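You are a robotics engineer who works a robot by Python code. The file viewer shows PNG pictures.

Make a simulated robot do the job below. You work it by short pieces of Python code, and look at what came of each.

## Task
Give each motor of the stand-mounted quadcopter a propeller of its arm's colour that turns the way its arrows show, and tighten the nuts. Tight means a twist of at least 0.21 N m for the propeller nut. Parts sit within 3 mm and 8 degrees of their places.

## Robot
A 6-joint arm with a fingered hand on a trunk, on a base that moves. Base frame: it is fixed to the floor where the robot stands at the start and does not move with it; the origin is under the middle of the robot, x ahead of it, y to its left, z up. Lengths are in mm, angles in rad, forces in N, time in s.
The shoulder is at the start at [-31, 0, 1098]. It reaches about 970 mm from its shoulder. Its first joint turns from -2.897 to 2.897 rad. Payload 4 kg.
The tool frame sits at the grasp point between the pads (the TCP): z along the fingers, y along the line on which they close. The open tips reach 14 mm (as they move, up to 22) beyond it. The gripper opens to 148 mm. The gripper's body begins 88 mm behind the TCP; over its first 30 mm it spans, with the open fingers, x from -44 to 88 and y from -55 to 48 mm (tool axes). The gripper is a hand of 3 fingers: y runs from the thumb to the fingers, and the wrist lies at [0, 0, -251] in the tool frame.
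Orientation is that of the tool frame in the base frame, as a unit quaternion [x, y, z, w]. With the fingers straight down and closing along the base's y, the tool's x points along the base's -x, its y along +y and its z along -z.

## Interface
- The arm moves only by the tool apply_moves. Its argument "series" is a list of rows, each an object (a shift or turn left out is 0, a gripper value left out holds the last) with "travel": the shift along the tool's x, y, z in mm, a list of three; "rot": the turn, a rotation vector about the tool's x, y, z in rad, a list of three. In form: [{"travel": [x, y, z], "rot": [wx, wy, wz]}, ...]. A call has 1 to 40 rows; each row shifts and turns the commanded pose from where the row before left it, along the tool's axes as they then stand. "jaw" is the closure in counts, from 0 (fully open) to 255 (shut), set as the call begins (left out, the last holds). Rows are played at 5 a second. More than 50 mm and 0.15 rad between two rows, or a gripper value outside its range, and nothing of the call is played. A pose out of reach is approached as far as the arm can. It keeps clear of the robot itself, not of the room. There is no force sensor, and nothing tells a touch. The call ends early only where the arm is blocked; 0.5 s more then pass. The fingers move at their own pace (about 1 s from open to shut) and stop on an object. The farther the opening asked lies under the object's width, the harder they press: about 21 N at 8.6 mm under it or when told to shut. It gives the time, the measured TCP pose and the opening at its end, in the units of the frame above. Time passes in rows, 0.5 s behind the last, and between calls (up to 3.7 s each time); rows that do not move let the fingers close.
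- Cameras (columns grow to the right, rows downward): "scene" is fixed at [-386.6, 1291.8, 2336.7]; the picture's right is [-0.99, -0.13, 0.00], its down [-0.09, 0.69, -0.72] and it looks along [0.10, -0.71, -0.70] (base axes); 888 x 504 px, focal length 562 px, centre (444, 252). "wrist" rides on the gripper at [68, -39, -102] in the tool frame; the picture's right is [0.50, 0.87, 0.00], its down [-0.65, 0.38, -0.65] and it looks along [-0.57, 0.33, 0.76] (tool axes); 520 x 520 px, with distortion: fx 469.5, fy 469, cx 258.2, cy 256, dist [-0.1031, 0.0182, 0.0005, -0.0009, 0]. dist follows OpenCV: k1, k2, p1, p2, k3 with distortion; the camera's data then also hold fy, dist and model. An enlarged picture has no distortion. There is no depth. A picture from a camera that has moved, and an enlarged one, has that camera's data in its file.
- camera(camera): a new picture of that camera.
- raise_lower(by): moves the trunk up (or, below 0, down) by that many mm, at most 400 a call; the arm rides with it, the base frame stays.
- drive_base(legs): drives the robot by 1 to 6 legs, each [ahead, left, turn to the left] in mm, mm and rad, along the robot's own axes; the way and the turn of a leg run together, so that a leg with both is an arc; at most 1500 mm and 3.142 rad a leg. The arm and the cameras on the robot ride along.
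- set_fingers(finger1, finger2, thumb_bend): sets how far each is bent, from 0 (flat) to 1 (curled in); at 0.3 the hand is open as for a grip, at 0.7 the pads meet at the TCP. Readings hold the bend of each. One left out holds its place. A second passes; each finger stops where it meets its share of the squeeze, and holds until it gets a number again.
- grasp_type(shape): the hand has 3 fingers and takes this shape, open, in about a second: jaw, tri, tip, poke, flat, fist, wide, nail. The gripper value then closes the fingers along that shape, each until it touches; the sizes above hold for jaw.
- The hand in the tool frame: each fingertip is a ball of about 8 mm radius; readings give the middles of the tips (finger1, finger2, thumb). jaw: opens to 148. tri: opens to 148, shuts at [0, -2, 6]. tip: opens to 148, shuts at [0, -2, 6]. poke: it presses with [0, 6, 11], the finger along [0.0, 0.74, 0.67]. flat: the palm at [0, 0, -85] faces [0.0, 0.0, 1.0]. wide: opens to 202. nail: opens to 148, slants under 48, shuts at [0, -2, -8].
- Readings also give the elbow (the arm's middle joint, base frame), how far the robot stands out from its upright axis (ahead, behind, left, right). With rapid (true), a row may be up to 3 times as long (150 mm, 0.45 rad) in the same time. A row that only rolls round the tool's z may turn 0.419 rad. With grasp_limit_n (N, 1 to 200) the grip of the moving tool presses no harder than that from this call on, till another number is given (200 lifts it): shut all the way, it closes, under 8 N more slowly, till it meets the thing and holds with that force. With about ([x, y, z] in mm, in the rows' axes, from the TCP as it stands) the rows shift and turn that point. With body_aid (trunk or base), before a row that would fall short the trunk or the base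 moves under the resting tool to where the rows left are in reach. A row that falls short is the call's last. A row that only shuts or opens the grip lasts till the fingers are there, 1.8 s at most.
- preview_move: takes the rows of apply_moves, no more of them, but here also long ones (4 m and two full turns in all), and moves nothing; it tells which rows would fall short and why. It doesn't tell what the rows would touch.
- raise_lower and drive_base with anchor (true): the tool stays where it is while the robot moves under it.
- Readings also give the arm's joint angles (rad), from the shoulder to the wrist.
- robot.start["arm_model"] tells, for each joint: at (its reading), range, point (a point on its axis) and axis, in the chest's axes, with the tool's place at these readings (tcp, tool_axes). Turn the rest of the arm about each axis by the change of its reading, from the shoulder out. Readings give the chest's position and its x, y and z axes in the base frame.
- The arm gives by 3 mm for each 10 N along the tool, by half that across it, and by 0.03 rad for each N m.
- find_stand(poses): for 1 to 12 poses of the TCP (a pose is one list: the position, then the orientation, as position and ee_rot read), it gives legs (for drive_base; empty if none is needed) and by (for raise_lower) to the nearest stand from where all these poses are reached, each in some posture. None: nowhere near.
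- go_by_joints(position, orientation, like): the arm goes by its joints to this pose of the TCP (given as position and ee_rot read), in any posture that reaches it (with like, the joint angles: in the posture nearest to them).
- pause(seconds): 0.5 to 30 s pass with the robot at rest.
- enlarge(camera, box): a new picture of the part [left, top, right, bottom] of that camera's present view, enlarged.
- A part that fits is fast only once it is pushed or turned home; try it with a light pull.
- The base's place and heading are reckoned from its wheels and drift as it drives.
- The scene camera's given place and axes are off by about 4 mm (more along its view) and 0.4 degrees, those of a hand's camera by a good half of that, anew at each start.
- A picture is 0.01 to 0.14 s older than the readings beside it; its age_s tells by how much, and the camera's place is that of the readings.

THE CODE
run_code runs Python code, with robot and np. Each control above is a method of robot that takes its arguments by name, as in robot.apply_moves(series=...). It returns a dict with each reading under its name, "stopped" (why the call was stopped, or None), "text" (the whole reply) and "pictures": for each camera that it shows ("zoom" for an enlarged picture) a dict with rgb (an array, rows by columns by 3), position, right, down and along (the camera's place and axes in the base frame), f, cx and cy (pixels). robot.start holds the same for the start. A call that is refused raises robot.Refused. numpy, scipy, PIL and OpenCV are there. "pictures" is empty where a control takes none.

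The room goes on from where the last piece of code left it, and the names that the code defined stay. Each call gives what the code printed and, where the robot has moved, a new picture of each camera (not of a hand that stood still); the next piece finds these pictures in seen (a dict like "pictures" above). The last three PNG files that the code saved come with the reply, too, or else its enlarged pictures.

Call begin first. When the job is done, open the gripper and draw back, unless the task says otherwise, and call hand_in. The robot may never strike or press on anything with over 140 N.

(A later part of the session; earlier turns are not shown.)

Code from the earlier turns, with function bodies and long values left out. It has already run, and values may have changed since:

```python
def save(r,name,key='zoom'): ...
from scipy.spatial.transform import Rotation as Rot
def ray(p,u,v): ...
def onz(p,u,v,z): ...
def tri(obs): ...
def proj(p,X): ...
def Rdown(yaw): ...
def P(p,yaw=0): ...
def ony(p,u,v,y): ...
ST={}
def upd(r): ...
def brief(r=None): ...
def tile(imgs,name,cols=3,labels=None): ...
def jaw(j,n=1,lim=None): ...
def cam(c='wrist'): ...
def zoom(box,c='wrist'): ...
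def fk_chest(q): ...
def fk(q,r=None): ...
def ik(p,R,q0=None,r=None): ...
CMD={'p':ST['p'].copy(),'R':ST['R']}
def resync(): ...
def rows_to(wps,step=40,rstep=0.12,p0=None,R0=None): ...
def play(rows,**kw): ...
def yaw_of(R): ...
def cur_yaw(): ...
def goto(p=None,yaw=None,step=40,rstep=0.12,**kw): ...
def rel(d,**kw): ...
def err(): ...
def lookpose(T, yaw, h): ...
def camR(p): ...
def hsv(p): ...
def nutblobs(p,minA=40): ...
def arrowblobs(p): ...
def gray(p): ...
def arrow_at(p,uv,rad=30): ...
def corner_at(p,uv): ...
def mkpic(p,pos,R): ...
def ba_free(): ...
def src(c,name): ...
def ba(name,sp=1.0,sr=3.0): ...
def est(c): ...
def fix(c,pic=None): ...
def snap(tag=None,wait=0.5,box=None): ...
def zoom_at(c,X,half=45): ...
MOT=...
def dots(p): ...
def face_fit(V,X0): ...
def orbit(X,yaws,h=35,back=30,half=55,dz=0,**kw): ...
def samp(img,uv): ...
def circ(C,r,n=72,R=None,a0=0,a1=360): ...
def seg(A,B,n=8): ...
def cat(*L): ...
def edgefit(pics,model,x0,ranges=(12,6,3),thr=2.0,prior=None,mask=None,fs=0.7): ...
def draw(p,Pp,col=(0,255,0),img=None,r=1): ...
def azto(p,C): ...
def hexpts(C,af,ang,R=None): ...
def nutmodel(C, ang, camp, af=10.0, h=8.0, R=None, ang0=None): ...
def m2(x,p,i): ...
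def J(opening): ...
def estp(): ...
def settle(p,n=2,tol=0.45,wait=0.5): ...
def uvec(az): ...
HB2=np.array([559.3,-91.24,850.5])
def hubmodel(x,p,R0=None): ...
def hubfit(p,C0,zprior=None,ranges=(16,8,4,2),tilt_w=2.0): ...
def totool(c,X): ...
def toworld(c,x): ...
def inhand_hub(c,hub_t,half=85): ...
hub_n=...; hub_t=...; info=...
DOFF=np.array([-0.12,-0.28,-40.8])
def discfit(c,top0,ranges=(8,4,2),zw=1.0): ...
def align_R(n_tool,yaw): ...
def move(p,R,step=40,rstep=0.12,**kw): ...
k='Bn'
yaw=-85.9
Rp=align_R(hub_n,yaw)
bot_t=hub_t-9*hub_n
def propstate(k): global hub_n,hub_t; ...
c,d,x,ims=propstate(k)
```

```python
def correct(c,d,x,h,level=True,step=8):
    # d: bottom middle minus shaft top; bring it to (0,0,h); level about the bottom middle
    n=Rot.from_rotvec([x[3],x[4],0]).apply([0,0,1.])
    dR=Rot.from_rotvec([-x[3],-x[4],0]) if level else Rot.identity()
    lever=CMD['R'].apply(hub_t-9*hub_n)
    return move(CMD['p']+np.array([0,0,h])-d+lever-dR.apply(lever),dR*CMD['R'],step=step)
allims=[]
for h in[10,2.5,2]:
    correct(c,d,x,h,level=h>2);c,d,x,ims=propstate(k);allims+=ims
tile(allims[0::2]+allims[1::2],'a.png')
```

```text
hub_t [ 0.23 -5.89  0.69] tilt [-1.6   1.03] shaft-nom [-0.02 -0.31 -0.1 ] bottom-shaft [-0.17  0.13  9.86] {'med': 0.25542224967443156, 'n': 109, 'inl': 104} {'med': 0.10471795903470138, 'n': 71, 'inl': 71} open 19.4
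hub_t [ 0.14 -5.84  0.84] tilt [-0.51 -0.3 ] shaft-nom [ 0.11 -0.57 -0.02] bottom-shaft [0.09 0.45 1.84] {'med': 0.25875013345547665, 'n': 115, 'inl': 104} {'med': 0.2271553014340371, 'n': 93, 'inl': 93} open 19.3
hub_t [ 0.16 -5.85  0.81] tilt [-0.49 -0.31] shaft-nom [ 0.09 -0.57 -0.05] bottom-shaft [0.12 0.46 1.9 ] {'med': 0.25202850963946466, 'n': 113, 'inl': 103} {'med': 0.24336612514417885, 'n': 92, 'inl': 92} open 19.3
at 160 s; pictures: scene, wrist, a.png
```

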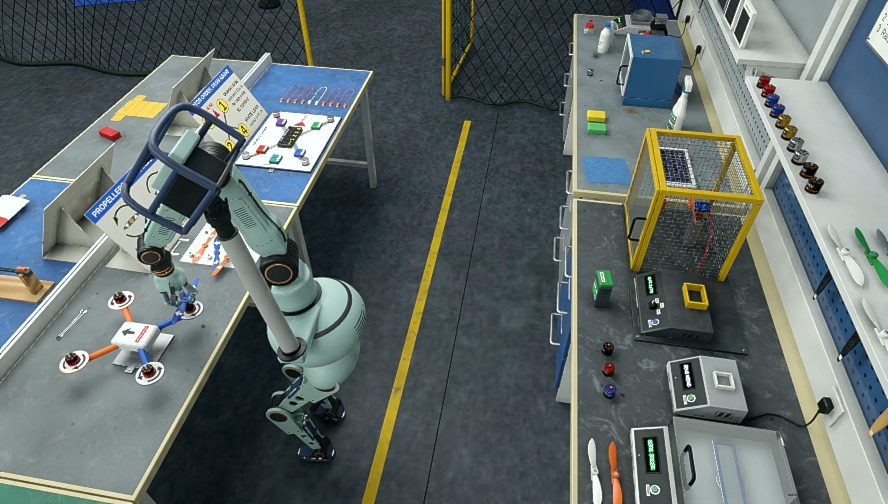

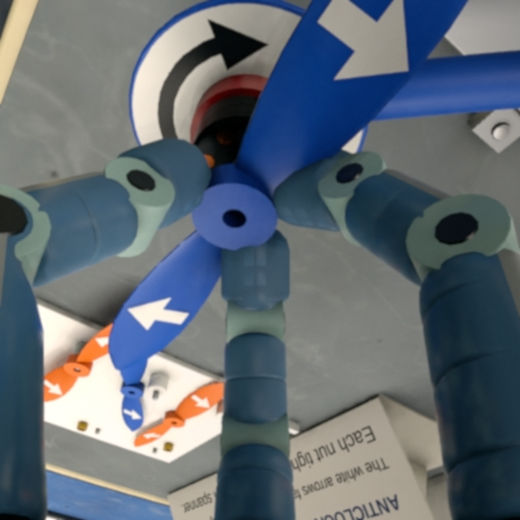

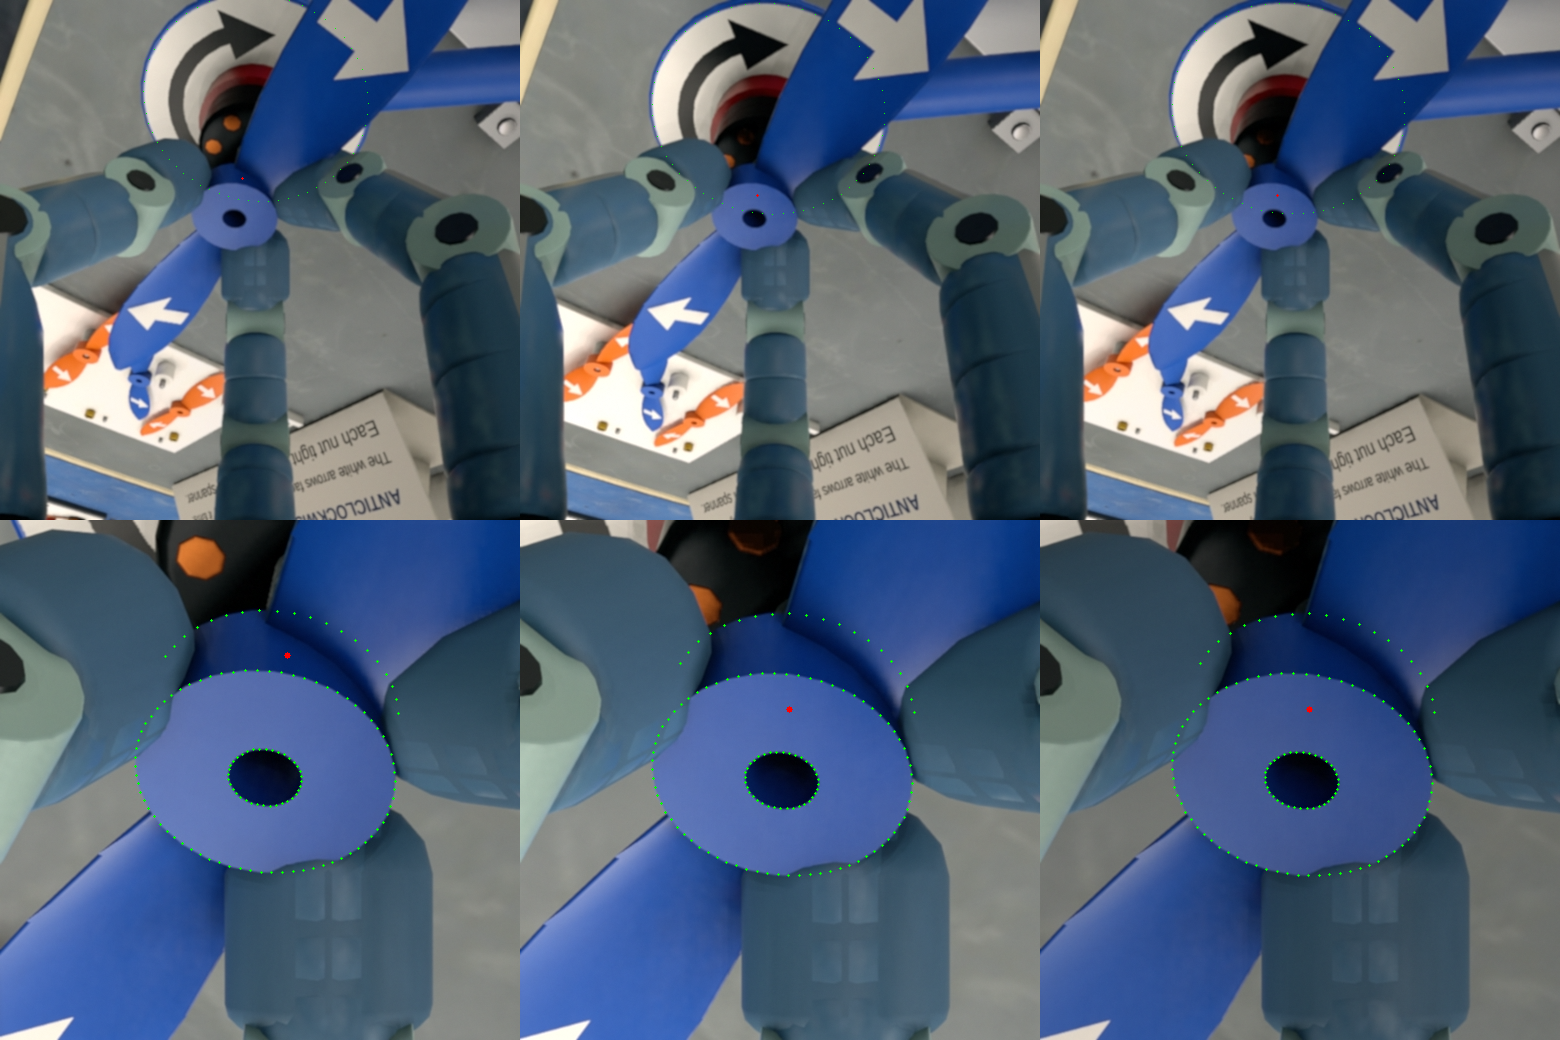

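```python
allims=[]
for dz in[4,4,4]:
    rel([0,0,-dz],step=1.5);c,d,x,ims=propstate(k);allims+=ims
    if np.degrees(np.hypot(*x[3:]))>5 or hub_t[2]<-0.5: print('halt');break
tile(allims[0::2]+allims[1::2],'a.png')
```

```text
hub_t [ 0.17 -5.85  0.79] tilt [-0.52 -0.22] shaft-nom [-0.24 -0.29 -0.14] bottom-shaft [ 0.27 -0.27 -1.29] {'med': 0.27989648782670706, 'n': 114, 'inl': 104} {'med': 0.22363603249488706, 'n': 93, 'inl': 92} open 19.3
hub_t [ 0.24 -5.82  0.75] tilt [-0.51 -0.36] shaft-nom [ 0.05 -0.05 -0.11] bottom-shaft [-0.46 -0.16 -4.43] {'med': 0.264029681249729, 'n': 113, 'inl': 103} {'med': 0.24655027286022435, 'n': 90, 'inl': 90} open 19.3
hub_t [ 0.11 -5.78  0.95] tilt [-0.63 -0.21] shaft-nom [-0.07 -0.07 -0.01] bottom-shaft [-0.41 -0.33 -8.25] {'med': 0.2829548694575762, 'n': 114, 'inl': 101} {'med': 0.22617787461098401, 'n': 92, 'inl': 90} open 19.4
at 163 s; pictures: scene, wrist, a.png
```

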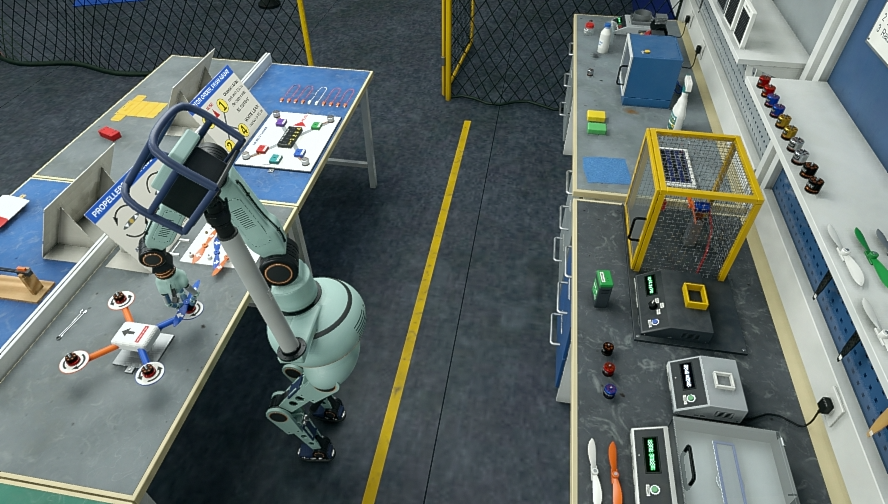

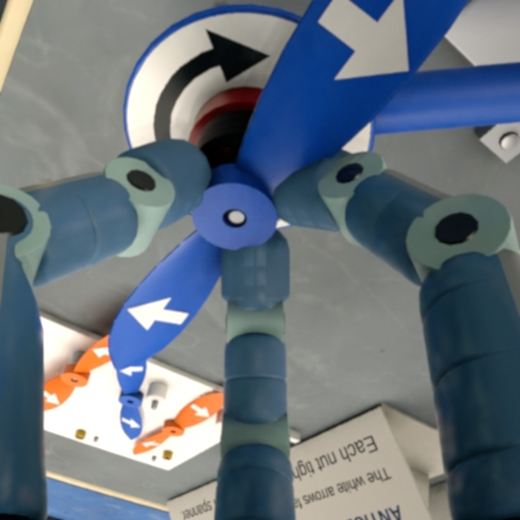

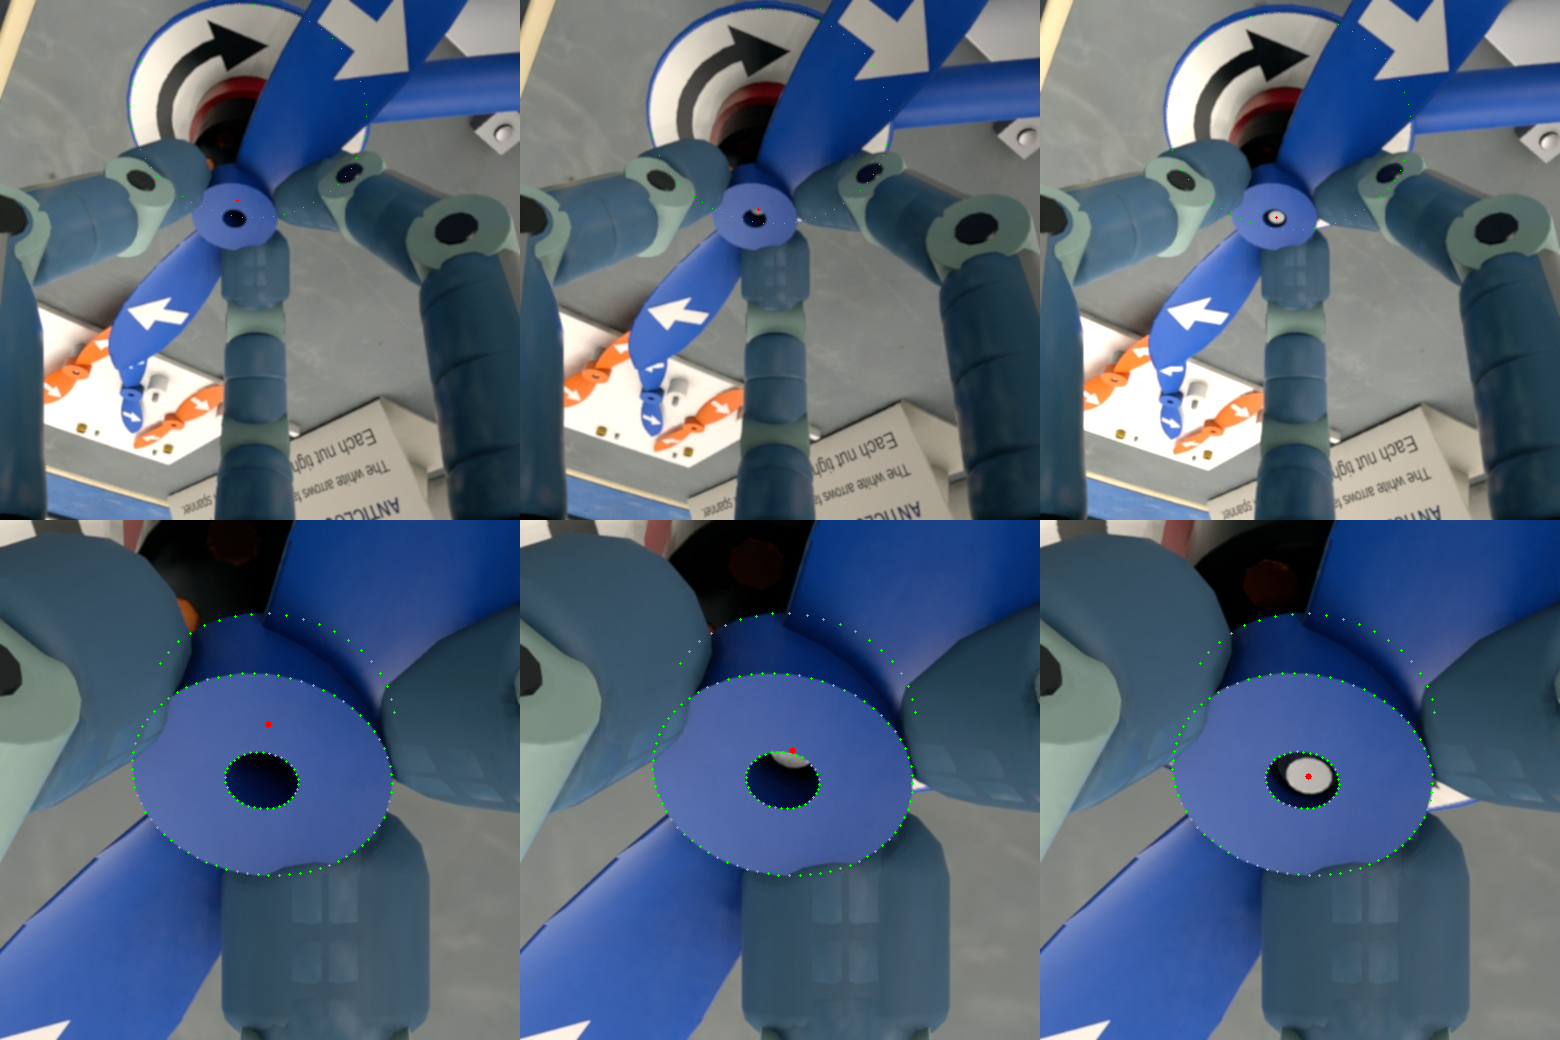

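```python
rel([0.2,0,-2.5],step=1.5);jaw(J(36),2);jaw(J(80),2)
c=snap();ims=[c['w']['rgb']]
rel([0,0,30],step=10);goto(MOT[k]+[0,0,35]-30*uvec(-30+30),-30)
def seatcheck(k):
    c=snap();t,i2=discfit(c,MOT[k]);c['z']=zoom_at(c,t-[0,0,6],60);x,info=hubfit(c['z'],t-[0,0,6])
    print(k,'hub top - shaft top',x[:3]-t,'tilt',np.degrees(x[3:]),info,i2)
    return c,[c['w']['rgb'],draw(c['z'],hubmodel(x,c['z'])[0])]
c,i=seatcheck(k);tile(ims+i,'a.png')
```

```text
Bn hub top - shaft top [-0.33 -0.   -5.82] tilt [-0.14 -0.01] {'med': 0.24095776020223525, 'n': 115, 'inl': 103} {'med': 0.23395134849562618, 'n': 154, 'inl': 154}
at 171 s; pictures: scene, wrist, a.png
```

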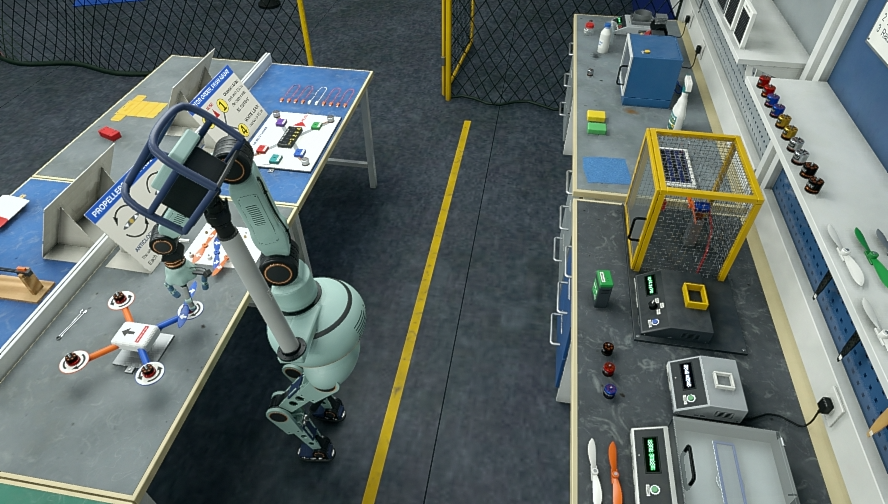

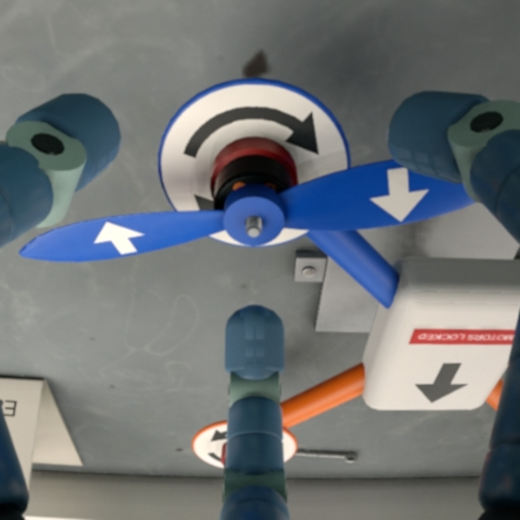

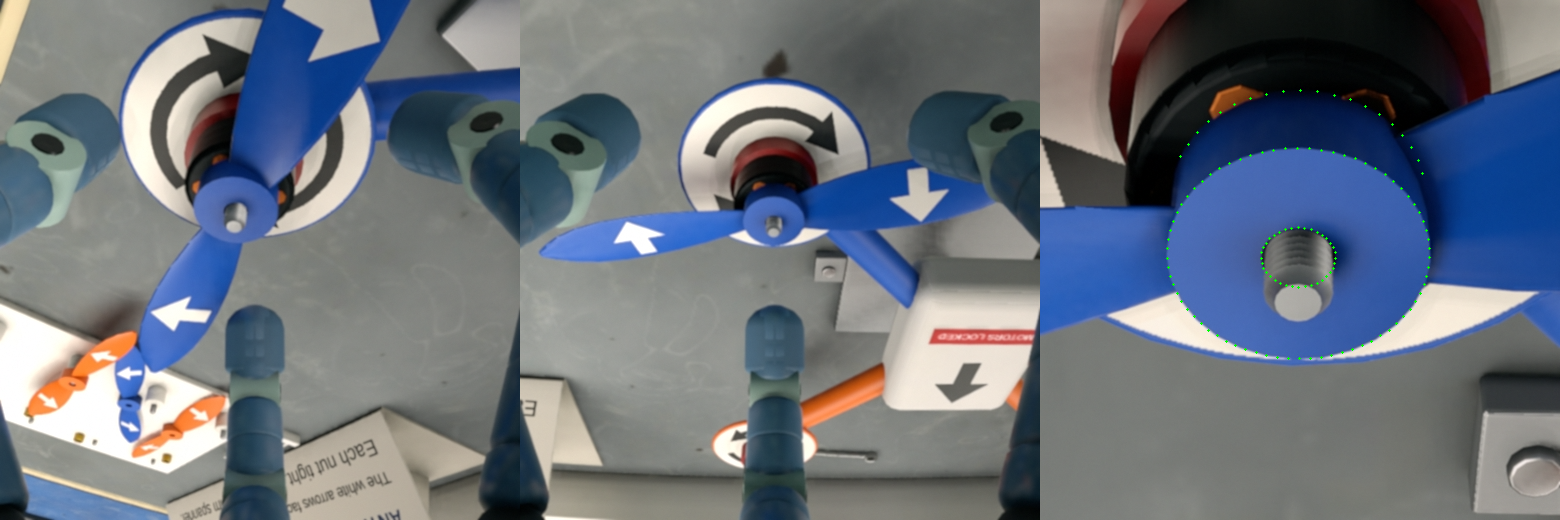

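```python
def locate_hub(H0,yaw,h=45):
    goto(H0+[0,0,h]-20*uvec(yaw+30),yaw);c=snap(wait=0.8);c['z']=zoom_at(c,H0,60)
    x,info=hubfit(c['z'],H0,ranges=(30,16,8,4,2));print('hub',x[:3],np.degrees(x[3:]),info);return c,x
goto([620,150,1010],-60);goto([635,-90,960],-98.4)
HO2=np.array([634.4,-93.9,850.3]);yaw=-98.4
c,x=locate_hub(HO2,yaw);ims=[draw(c['z'],hubmodel(x,c['z'])[0])]
HO2=np.r_[x[:2],850.3]
G=HO2+4.0*uvec(90+yaw)+[0,0,1.5]
goto(G+[0,0,25],yaw,step=15);settle(G+[0,0,25],1)
rel([0,0,-25],step=8);print(settle(G));jaw(J(40),2)
c=snap(wait=0);c['z']=zoom_at(c,HO2,85);x,info=hubfit(c['z'],HO2);print(totool(c,x[:3]),info)
tile(ims+[draw(c['z'],hubmodel(x,c['z'])[0])],'a.png')
```

```text
hub [634.51 -93.76 850.73] [-0.29  0.25] {'med': 0.24036435195912104, 'n': 124, 'inl': 120}
[-0.23 -0.03  0.74]
[ 0.22 -5.02  0.74] {'med': 0.23709769677197068, 'n': 124, 'inl': 123}
at 184 s; pictures: scene, wrist, a.png
```

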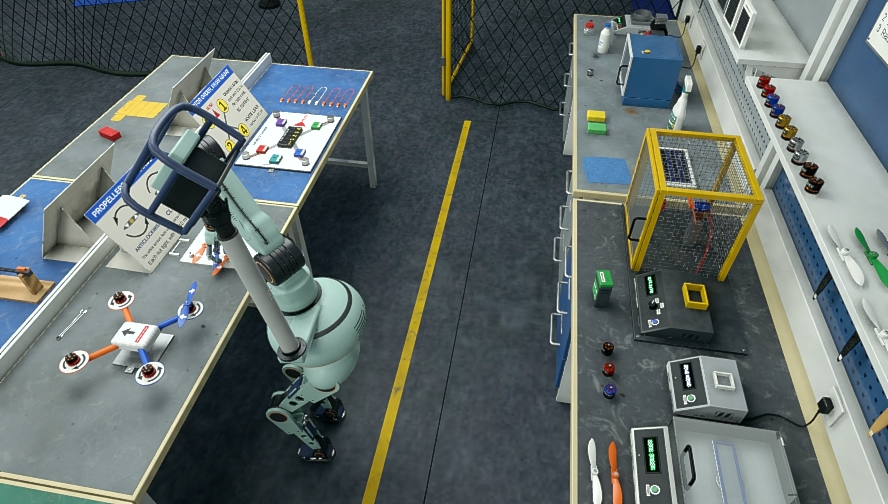

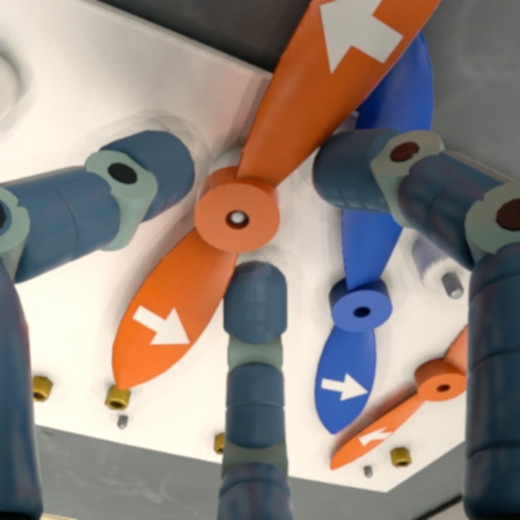

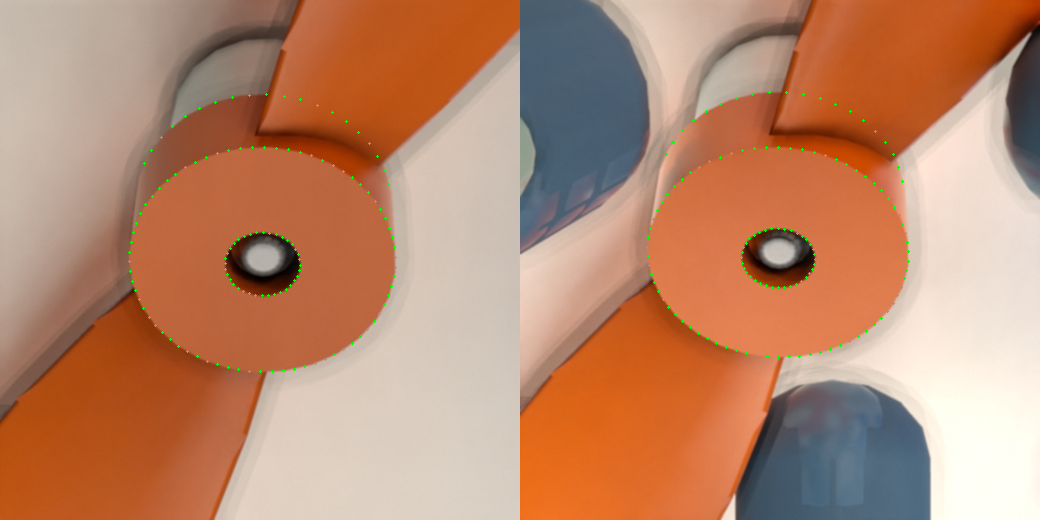

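```python
rel([0,0,0.6])
jaw(J(34),2);jaw(255,4,lim=5);c=snap();hub_t,hub_n,x,info=inhand_hub(c,np.array([0.2,-5.5,1.0]))
print(ST['r']['opening'],ST['r']['fingertips'],hub_t,np.degrees(x[3:]),info);ims=[draw(c['z'],hubmodel(x,c['z'])[0])]
if ST['r']['opening']>12 and np.degrees(np.hypot(*x[3:]))<9:
  for dz,st in[(15,3),(35,10)]:
    rel([0,0,dz],step=st);c=snap();hub_t,hub_n,x,info=inhand_hub(c,hub_t)
    print(ST['r']['opening'],ST['r']['fingertips'],hub_t,np.round(hub_n,3).tolist(),np.degrees(x[3:]),info);ims.append(draw(c['z'],hubmodel(x,c['z'])[0]))
tile(ims,'a.png')
```

```text
16.8 [[11.3, 6.6, 5.7], [-9.9, 7.5, 7.1], [0.3, -22.3, 5.6]] [ 0.94 -5.3  -0.01] [-2.06  0.01] {'med': 0.21163908167879936, 'n': 115, 'inl': 110}
17.2 [[9.4, 5.4, 5.6], [-10.4, 6.4, 6.5], [-0.6, -23.0, 6.3]] [ 1.21 -6.61 -0.29] [0.039, -0.032, -0.999] [-2.68 -1.53] {'med': 0.233030370139867, 'n': 116, 'inl': 110}
17.3 [[9.4, 5.4, 5.6], [-10.4, 6.4, 6.5], [-0.6, -23.0, 6.3]] [ 1.16 -6.73 -0.2 ] [0.042, -0.035, -0.998] [-2.93 -1.69] {'med': 0.2329367125546553, 'n': 114, 'inl': 110}
at 191 s; pictures: scene, wrist, a.png
```

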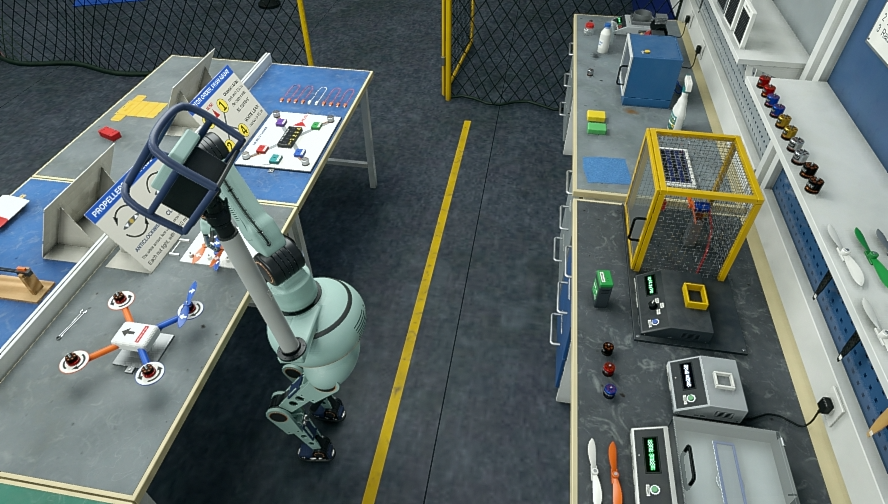

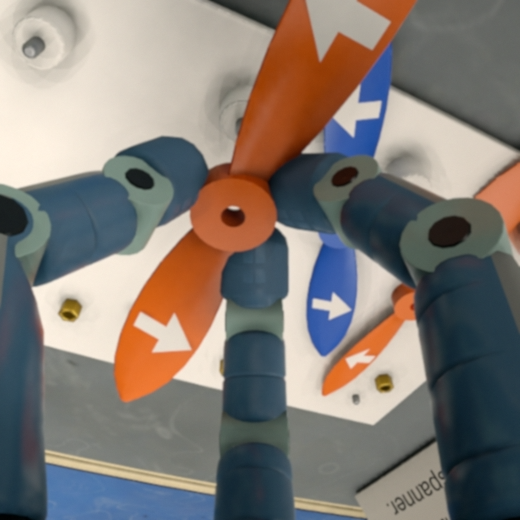

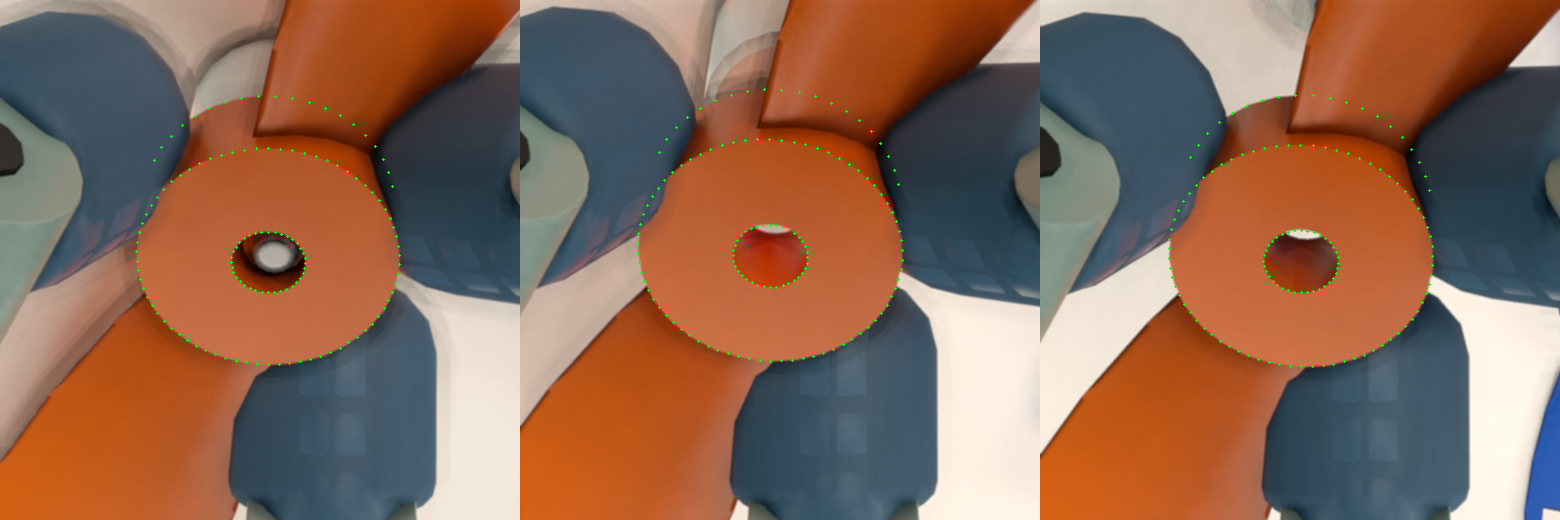

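```python
def bring(k,yaw,via):
    for p in via: goto(p,yaw,step=30)
    Rp=align_R(hub_n,yaw);bot_t=hub_t-9*hub_n
    move(MOT[k]+[0,0,25]-Rp.apply(bot_t),Rp,step=15)
    c,d,x,ims=propstate(k);A=list(ims)
    for h in[10,2.5]:
        correct(c,d,x,h);c,d,x,ims=propstate(k);A+=ims
    if np.hypot(*d[:2])>0.6: correct(c,d,x,2.0,level=False);c,d,x,ims=propstate(k);A[-2:]=ims
    tile(A[0::2]+A[1::2],'a.png');return c,d,x
k='On';c,d,x=bring(k,-98.4,[[640,-90,1010],[760,200,1010],[865,203,1010]])
```

```text
hub_t [ 1.41 -6.64 -0.23] tilt [0.12 0.11] shaft-nom [ 0.27 -1.04 -0.89] bottom-shaft [ 0.78  0.07 26.64] {'med': 0.24338504329653912, 'n': 116, 'inl': 110} {'med': 0.24093415426600567, 'n': 93, 'inl': 93} open 17.2
hub_t [ 1.44 -6.64 -0.25] tilt [0.17 0.17] shaft-nom [ 0.2  -0.52 -0.46] bottom-shaft [-0.01  0.81 10.43] {'med': 0.2521242315558239, 'n': 119, 'inl': 110} {'med': 0.24503523332475624, 'n': 100, 'inl': 99} open 17.2
hub_t [ 1.4  -6.62 -0.19] tilt [-0.38  0.11] shaft-nom [ 0.26 -0.23 -0.68] bottom-shaft [ 0.1  -0.44  2.02] {'med': 0.22427722215997953, 'n': 118, 'inl': 109} {'med': 0.21793973534383465, 'n': 100, 'inl': 98} open 17.2
at 200 s; pictures: scene, wrist, a.png
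```

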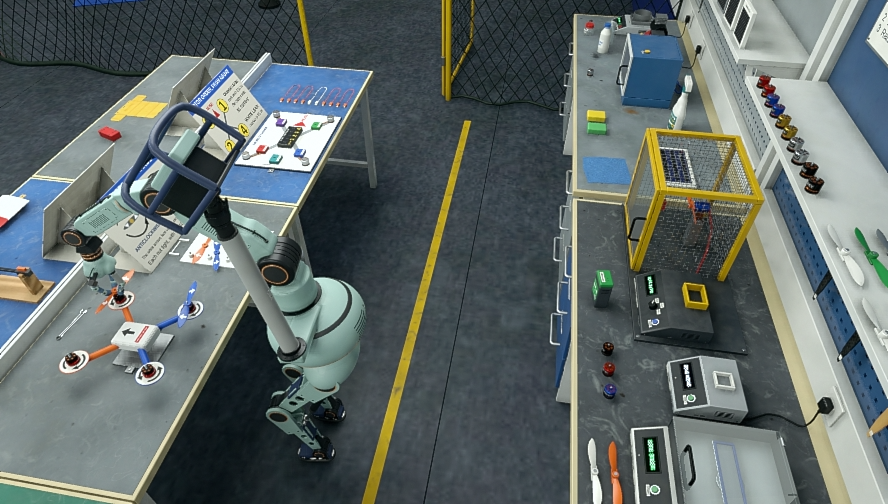

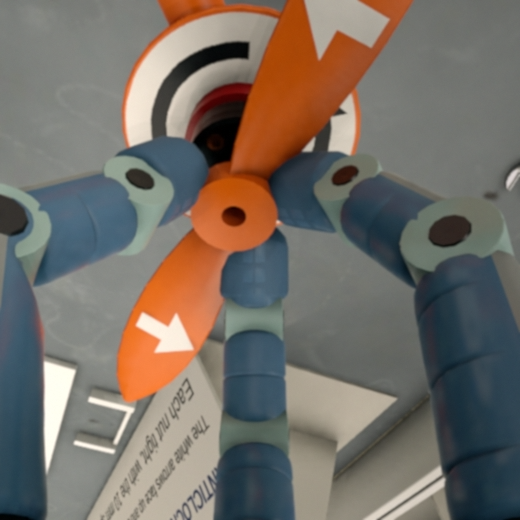

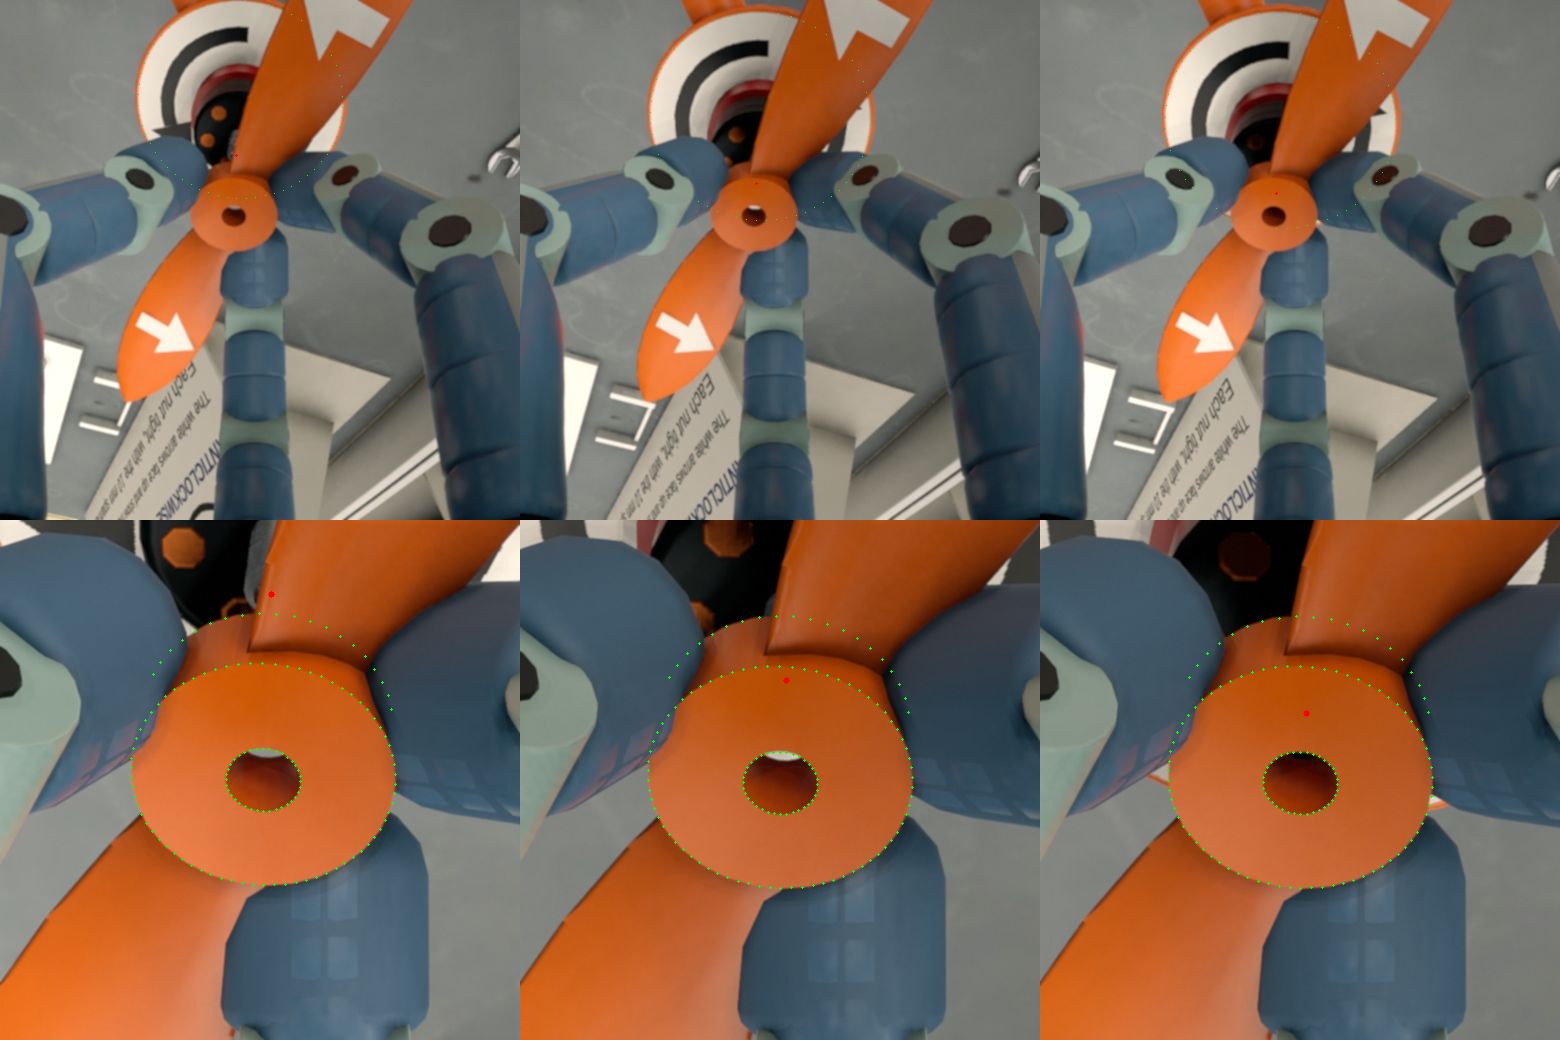

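```python
def insert(k,d,depth=-10.0):
    z0=hub_t[2];A=[]
    for tgt in[-2,-6,depth]:
        rel([-0.5*d[0],-0.5*d[1],tgt-d[2]],step=1.5);c,d,x,ims=propstate(k);A.append(ims[1])
        if np.degrees(np.hypot(*x[3:]))>5 or abs(hub_t[2]-z0)>1.0: print('halt');tile(A,'a.png');return False
    if d[2]>-7: print('not deep');tile(A,'a.png');return False
    jaw(J(36),2);jaw(J(80),2);c=snap();A.append(c['w']['rgb'])
    rel([0,0,30],step=10);goto(MOT[k]+[0,0,35]-30*uvec(0),-30)
    c,i=seatcheck(k);tile(A+i,'a.png');return True
insert(k,d)
```

```text
hub_t [ 1.56 -6.58 -0.22] tilt [-0.3   0.19] shaft-nom [ 0.16 -0.16 -0.74] bottom-shaft [-0.5  -0.26 -1.24] {'med': 0.22697893148168966, 'n': 117, 'inl': 108} {'med': 0.21147511632964738, 'n': 100, 'inl': 100} open 17.2
hub_t [ 1.59 -6.61 -0.25] tilt [-0.45  0.31] shaft-nom [ 0.33 -0.83 -0.5 ] bottom-shaft [-0.53 -0.15 -4.96] {'med': 0.2611235801150731, 'n': 119, 'inl': 108} {'med': 0.21052754268804702, 'n': 101, 'inl': 101} open 17.2
hub_t [ 2.01 -6.89 -0.34] tilt [-1.83 -0.21] shaft-nom [-0.39 -1.22 -0.64] bottom-shaft [ 0.4  -0.3  -7.46] {'med': 0.27662588854745, 'n': 115, 'inl': 109} {'med': 0.248289623989852, 'n': 107, 'inl': 105} open 17.8
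On hub top - shaft top [-0.51 -0.11 -5.38] tilt [0.02 0.19] {'med': 0.24499068113567773, 'n': 120, 'inl': 108} {'med': 0.24288608216678584, 'n': 151, 'inl': 150}
at 211 s; pictures: scene, wrist, a.png
```

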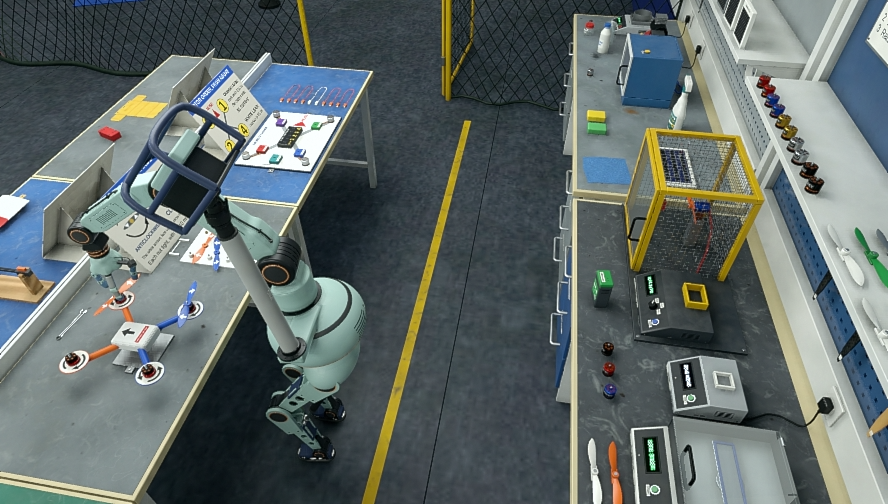

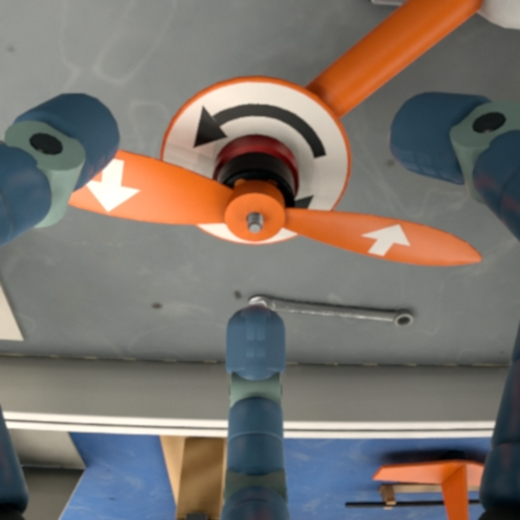

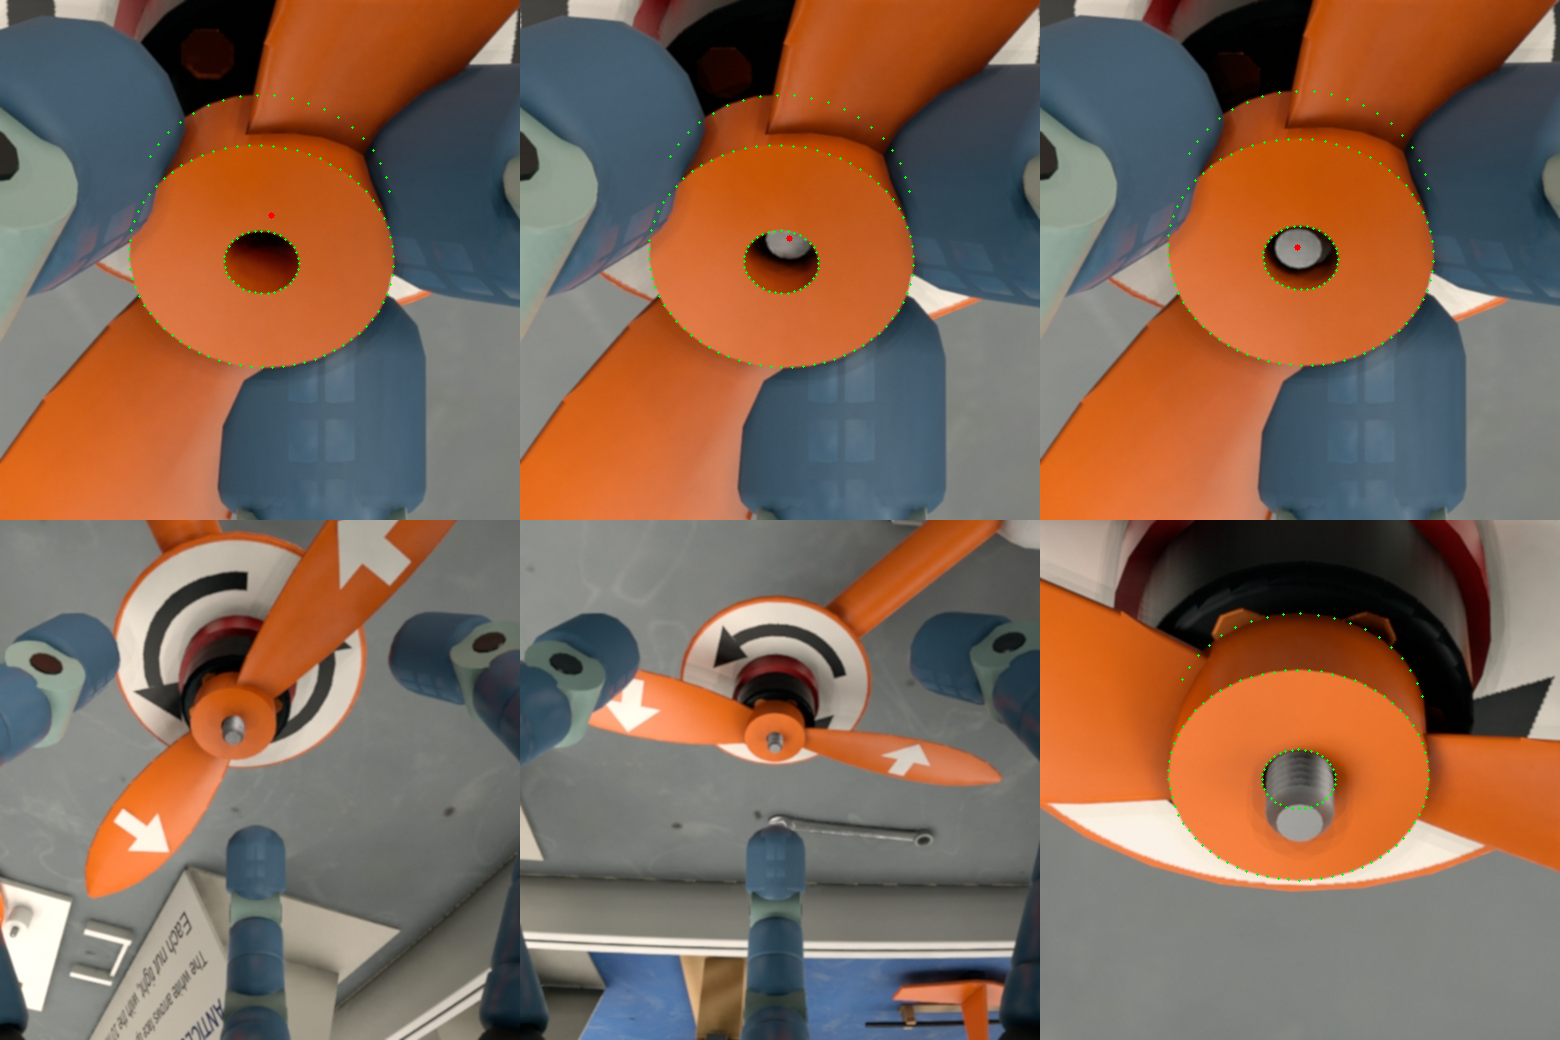

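```python
goto([760,150,1010],-90);goto([695,-128,960],-247.7)
HB1=np.array([695.25,-128.66,834.4]);yaw=-247.7
c,x=locate_hub(HB1,yaw);ims=[c['w']['rgb'],draw(c['z'],hubmodel(x,c['z'])[0])];HB1=np.r_[onz(c['z'],*proj(c['z'],x[:3]),834.4)];print(HB1)
def bend(r): return float(0.7-(r-7)/188.)
def fingers(rf,rt):
    r=upd(robot.set_fingers(finger1=bend(rf),finger2=bend(rf),thumb_bend=bend(rt)));print(rf,rt,r['fingertips'],r['bend'],r['opening']);return r
jaw(J(50),2)
fingers(20,31.7)
G=HB1+7*uvec(90+yaw);G[2]=839.6
goto(G+[0,0,20],yaw,step=10);print(settle(G+[0,0,20],1));c=snap(wait=0);ims.append(c['w']['rgb'])
tile(ims,'a.png')
```

```text
hub [ 694.75 -128.74  833.88] [ 0.09 -0.  ] {'med': 0.23900923890590348, 'n': 122, 'inl': 121}
[ 695.03 -128.96  834.4 ]
20 31.7 [[24.7, 14.0, 6.4], [-24.6, 13.8, 5.7], [0.1, -34.3, 6.0]] [0.59, 0.59, 0.56] 39.4
[-0.34  0.59  0.2 ]
at 225 s; pictures: scene, wrist, a.png
```

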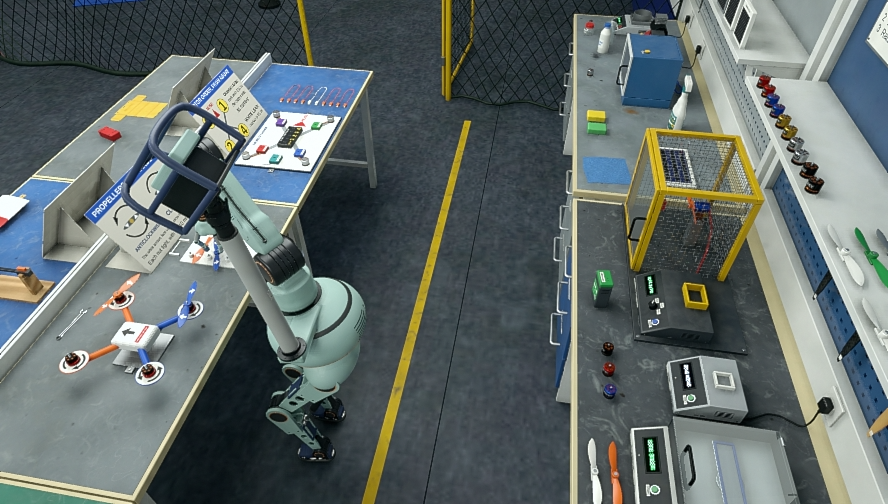

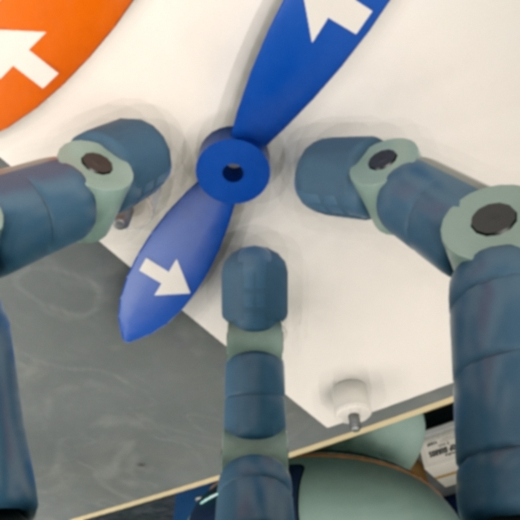

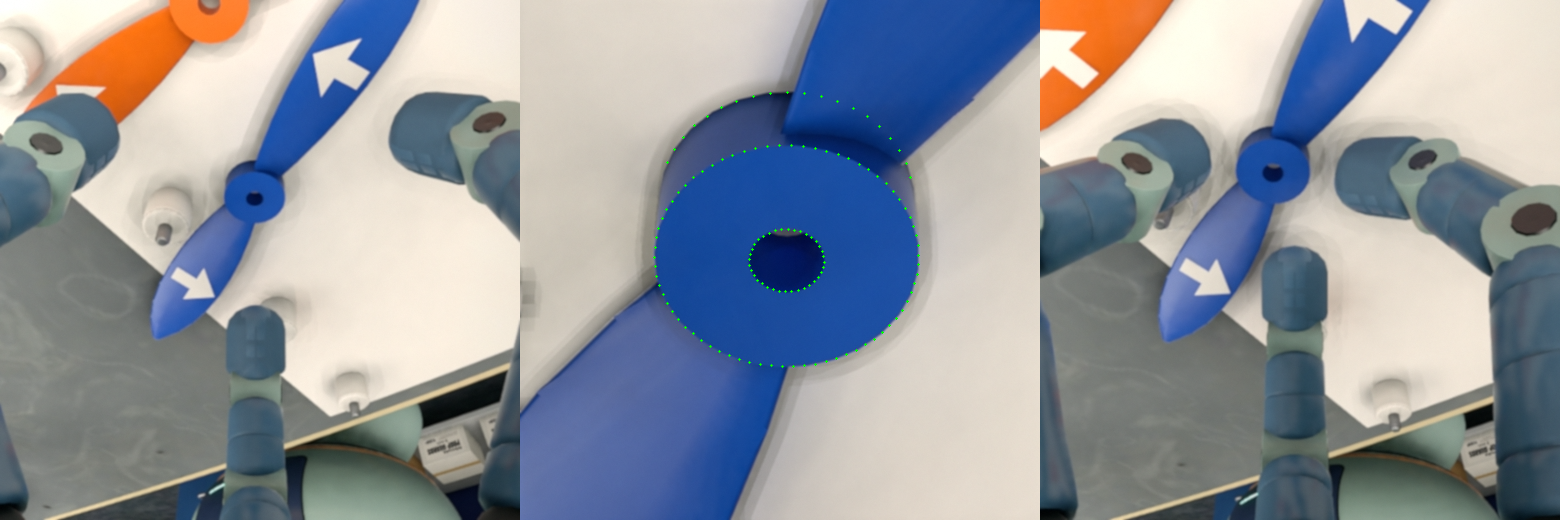

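```python
brief();print(ST['r']['bend'])
rel([0,0,-12],step=4);c=snap();brief();ims=[zoom_at(c,HB1,110)['rgb']]
e=G+[0,0,1]-c['est'][0];print(e);rel(e,step=2.5);c=snap();brief();print(c['est'][0]-G)
c['z']=zoom_at(c,HB1,110);x,info=hubfit(c['z'],HB1);print(totool(c,x[:3]),x[:3]-HB1,np.degrees(x[3:]),info)
tile(ims+[draw(c['z'],hubmodel(x,c['z'])[0])],'a.png')
```

```text
t 225.0 p [688.9, -131.5, 859.7] yaw 112.3 z [0.0017, -0.0011, -1.0] open 33.2 tips [[18.6, 11.3, 5.7], [-18.0, 10.3, 6.2], [0.1, -34.3, 6.0]] q [0.618, 0.508, 0.0, 1.92, 0.161, 0.592, 2.021] stop None
[0.63, 0.63, 0.56]
t 226.6 p [689.6, -133.1, 847.7] yaw 112.3 z [0.0017, -0.0011, -1.0] open 33.2 tips [[18.6, 11.3, 5.7], [-18.0, 10.3, 6.2], [0.1, -34.3, 6.0]] q [0.614, 0.532, 0.0, 1.922, 0.168, 0.567, 2.016] stop None
[-0.72  0.37 -6.93]
t 227.9 p [687.1, -131.7, 841.5] yaw 112.3 z [0.0022, -0.0039, -1.0] open 32.7 tips [[18.7, 10.0, 6.0], [-18.0, 10.3, 6.2], [0.1, -34.3, 6.0]] q [0.613, 0.545, 0.0, 1.927, 0.169, 0.548, 2.014] stop None
[-0.95  0.12  1.13]
[-0.26 -7.72  6.68] [-0.38  0.62 -0.35] [0.22 0.14] {'med': 0.24439914802377574, 'n': 126, 'inl': 122}
at 228 s; pictures: scene, wrist, a.png
```

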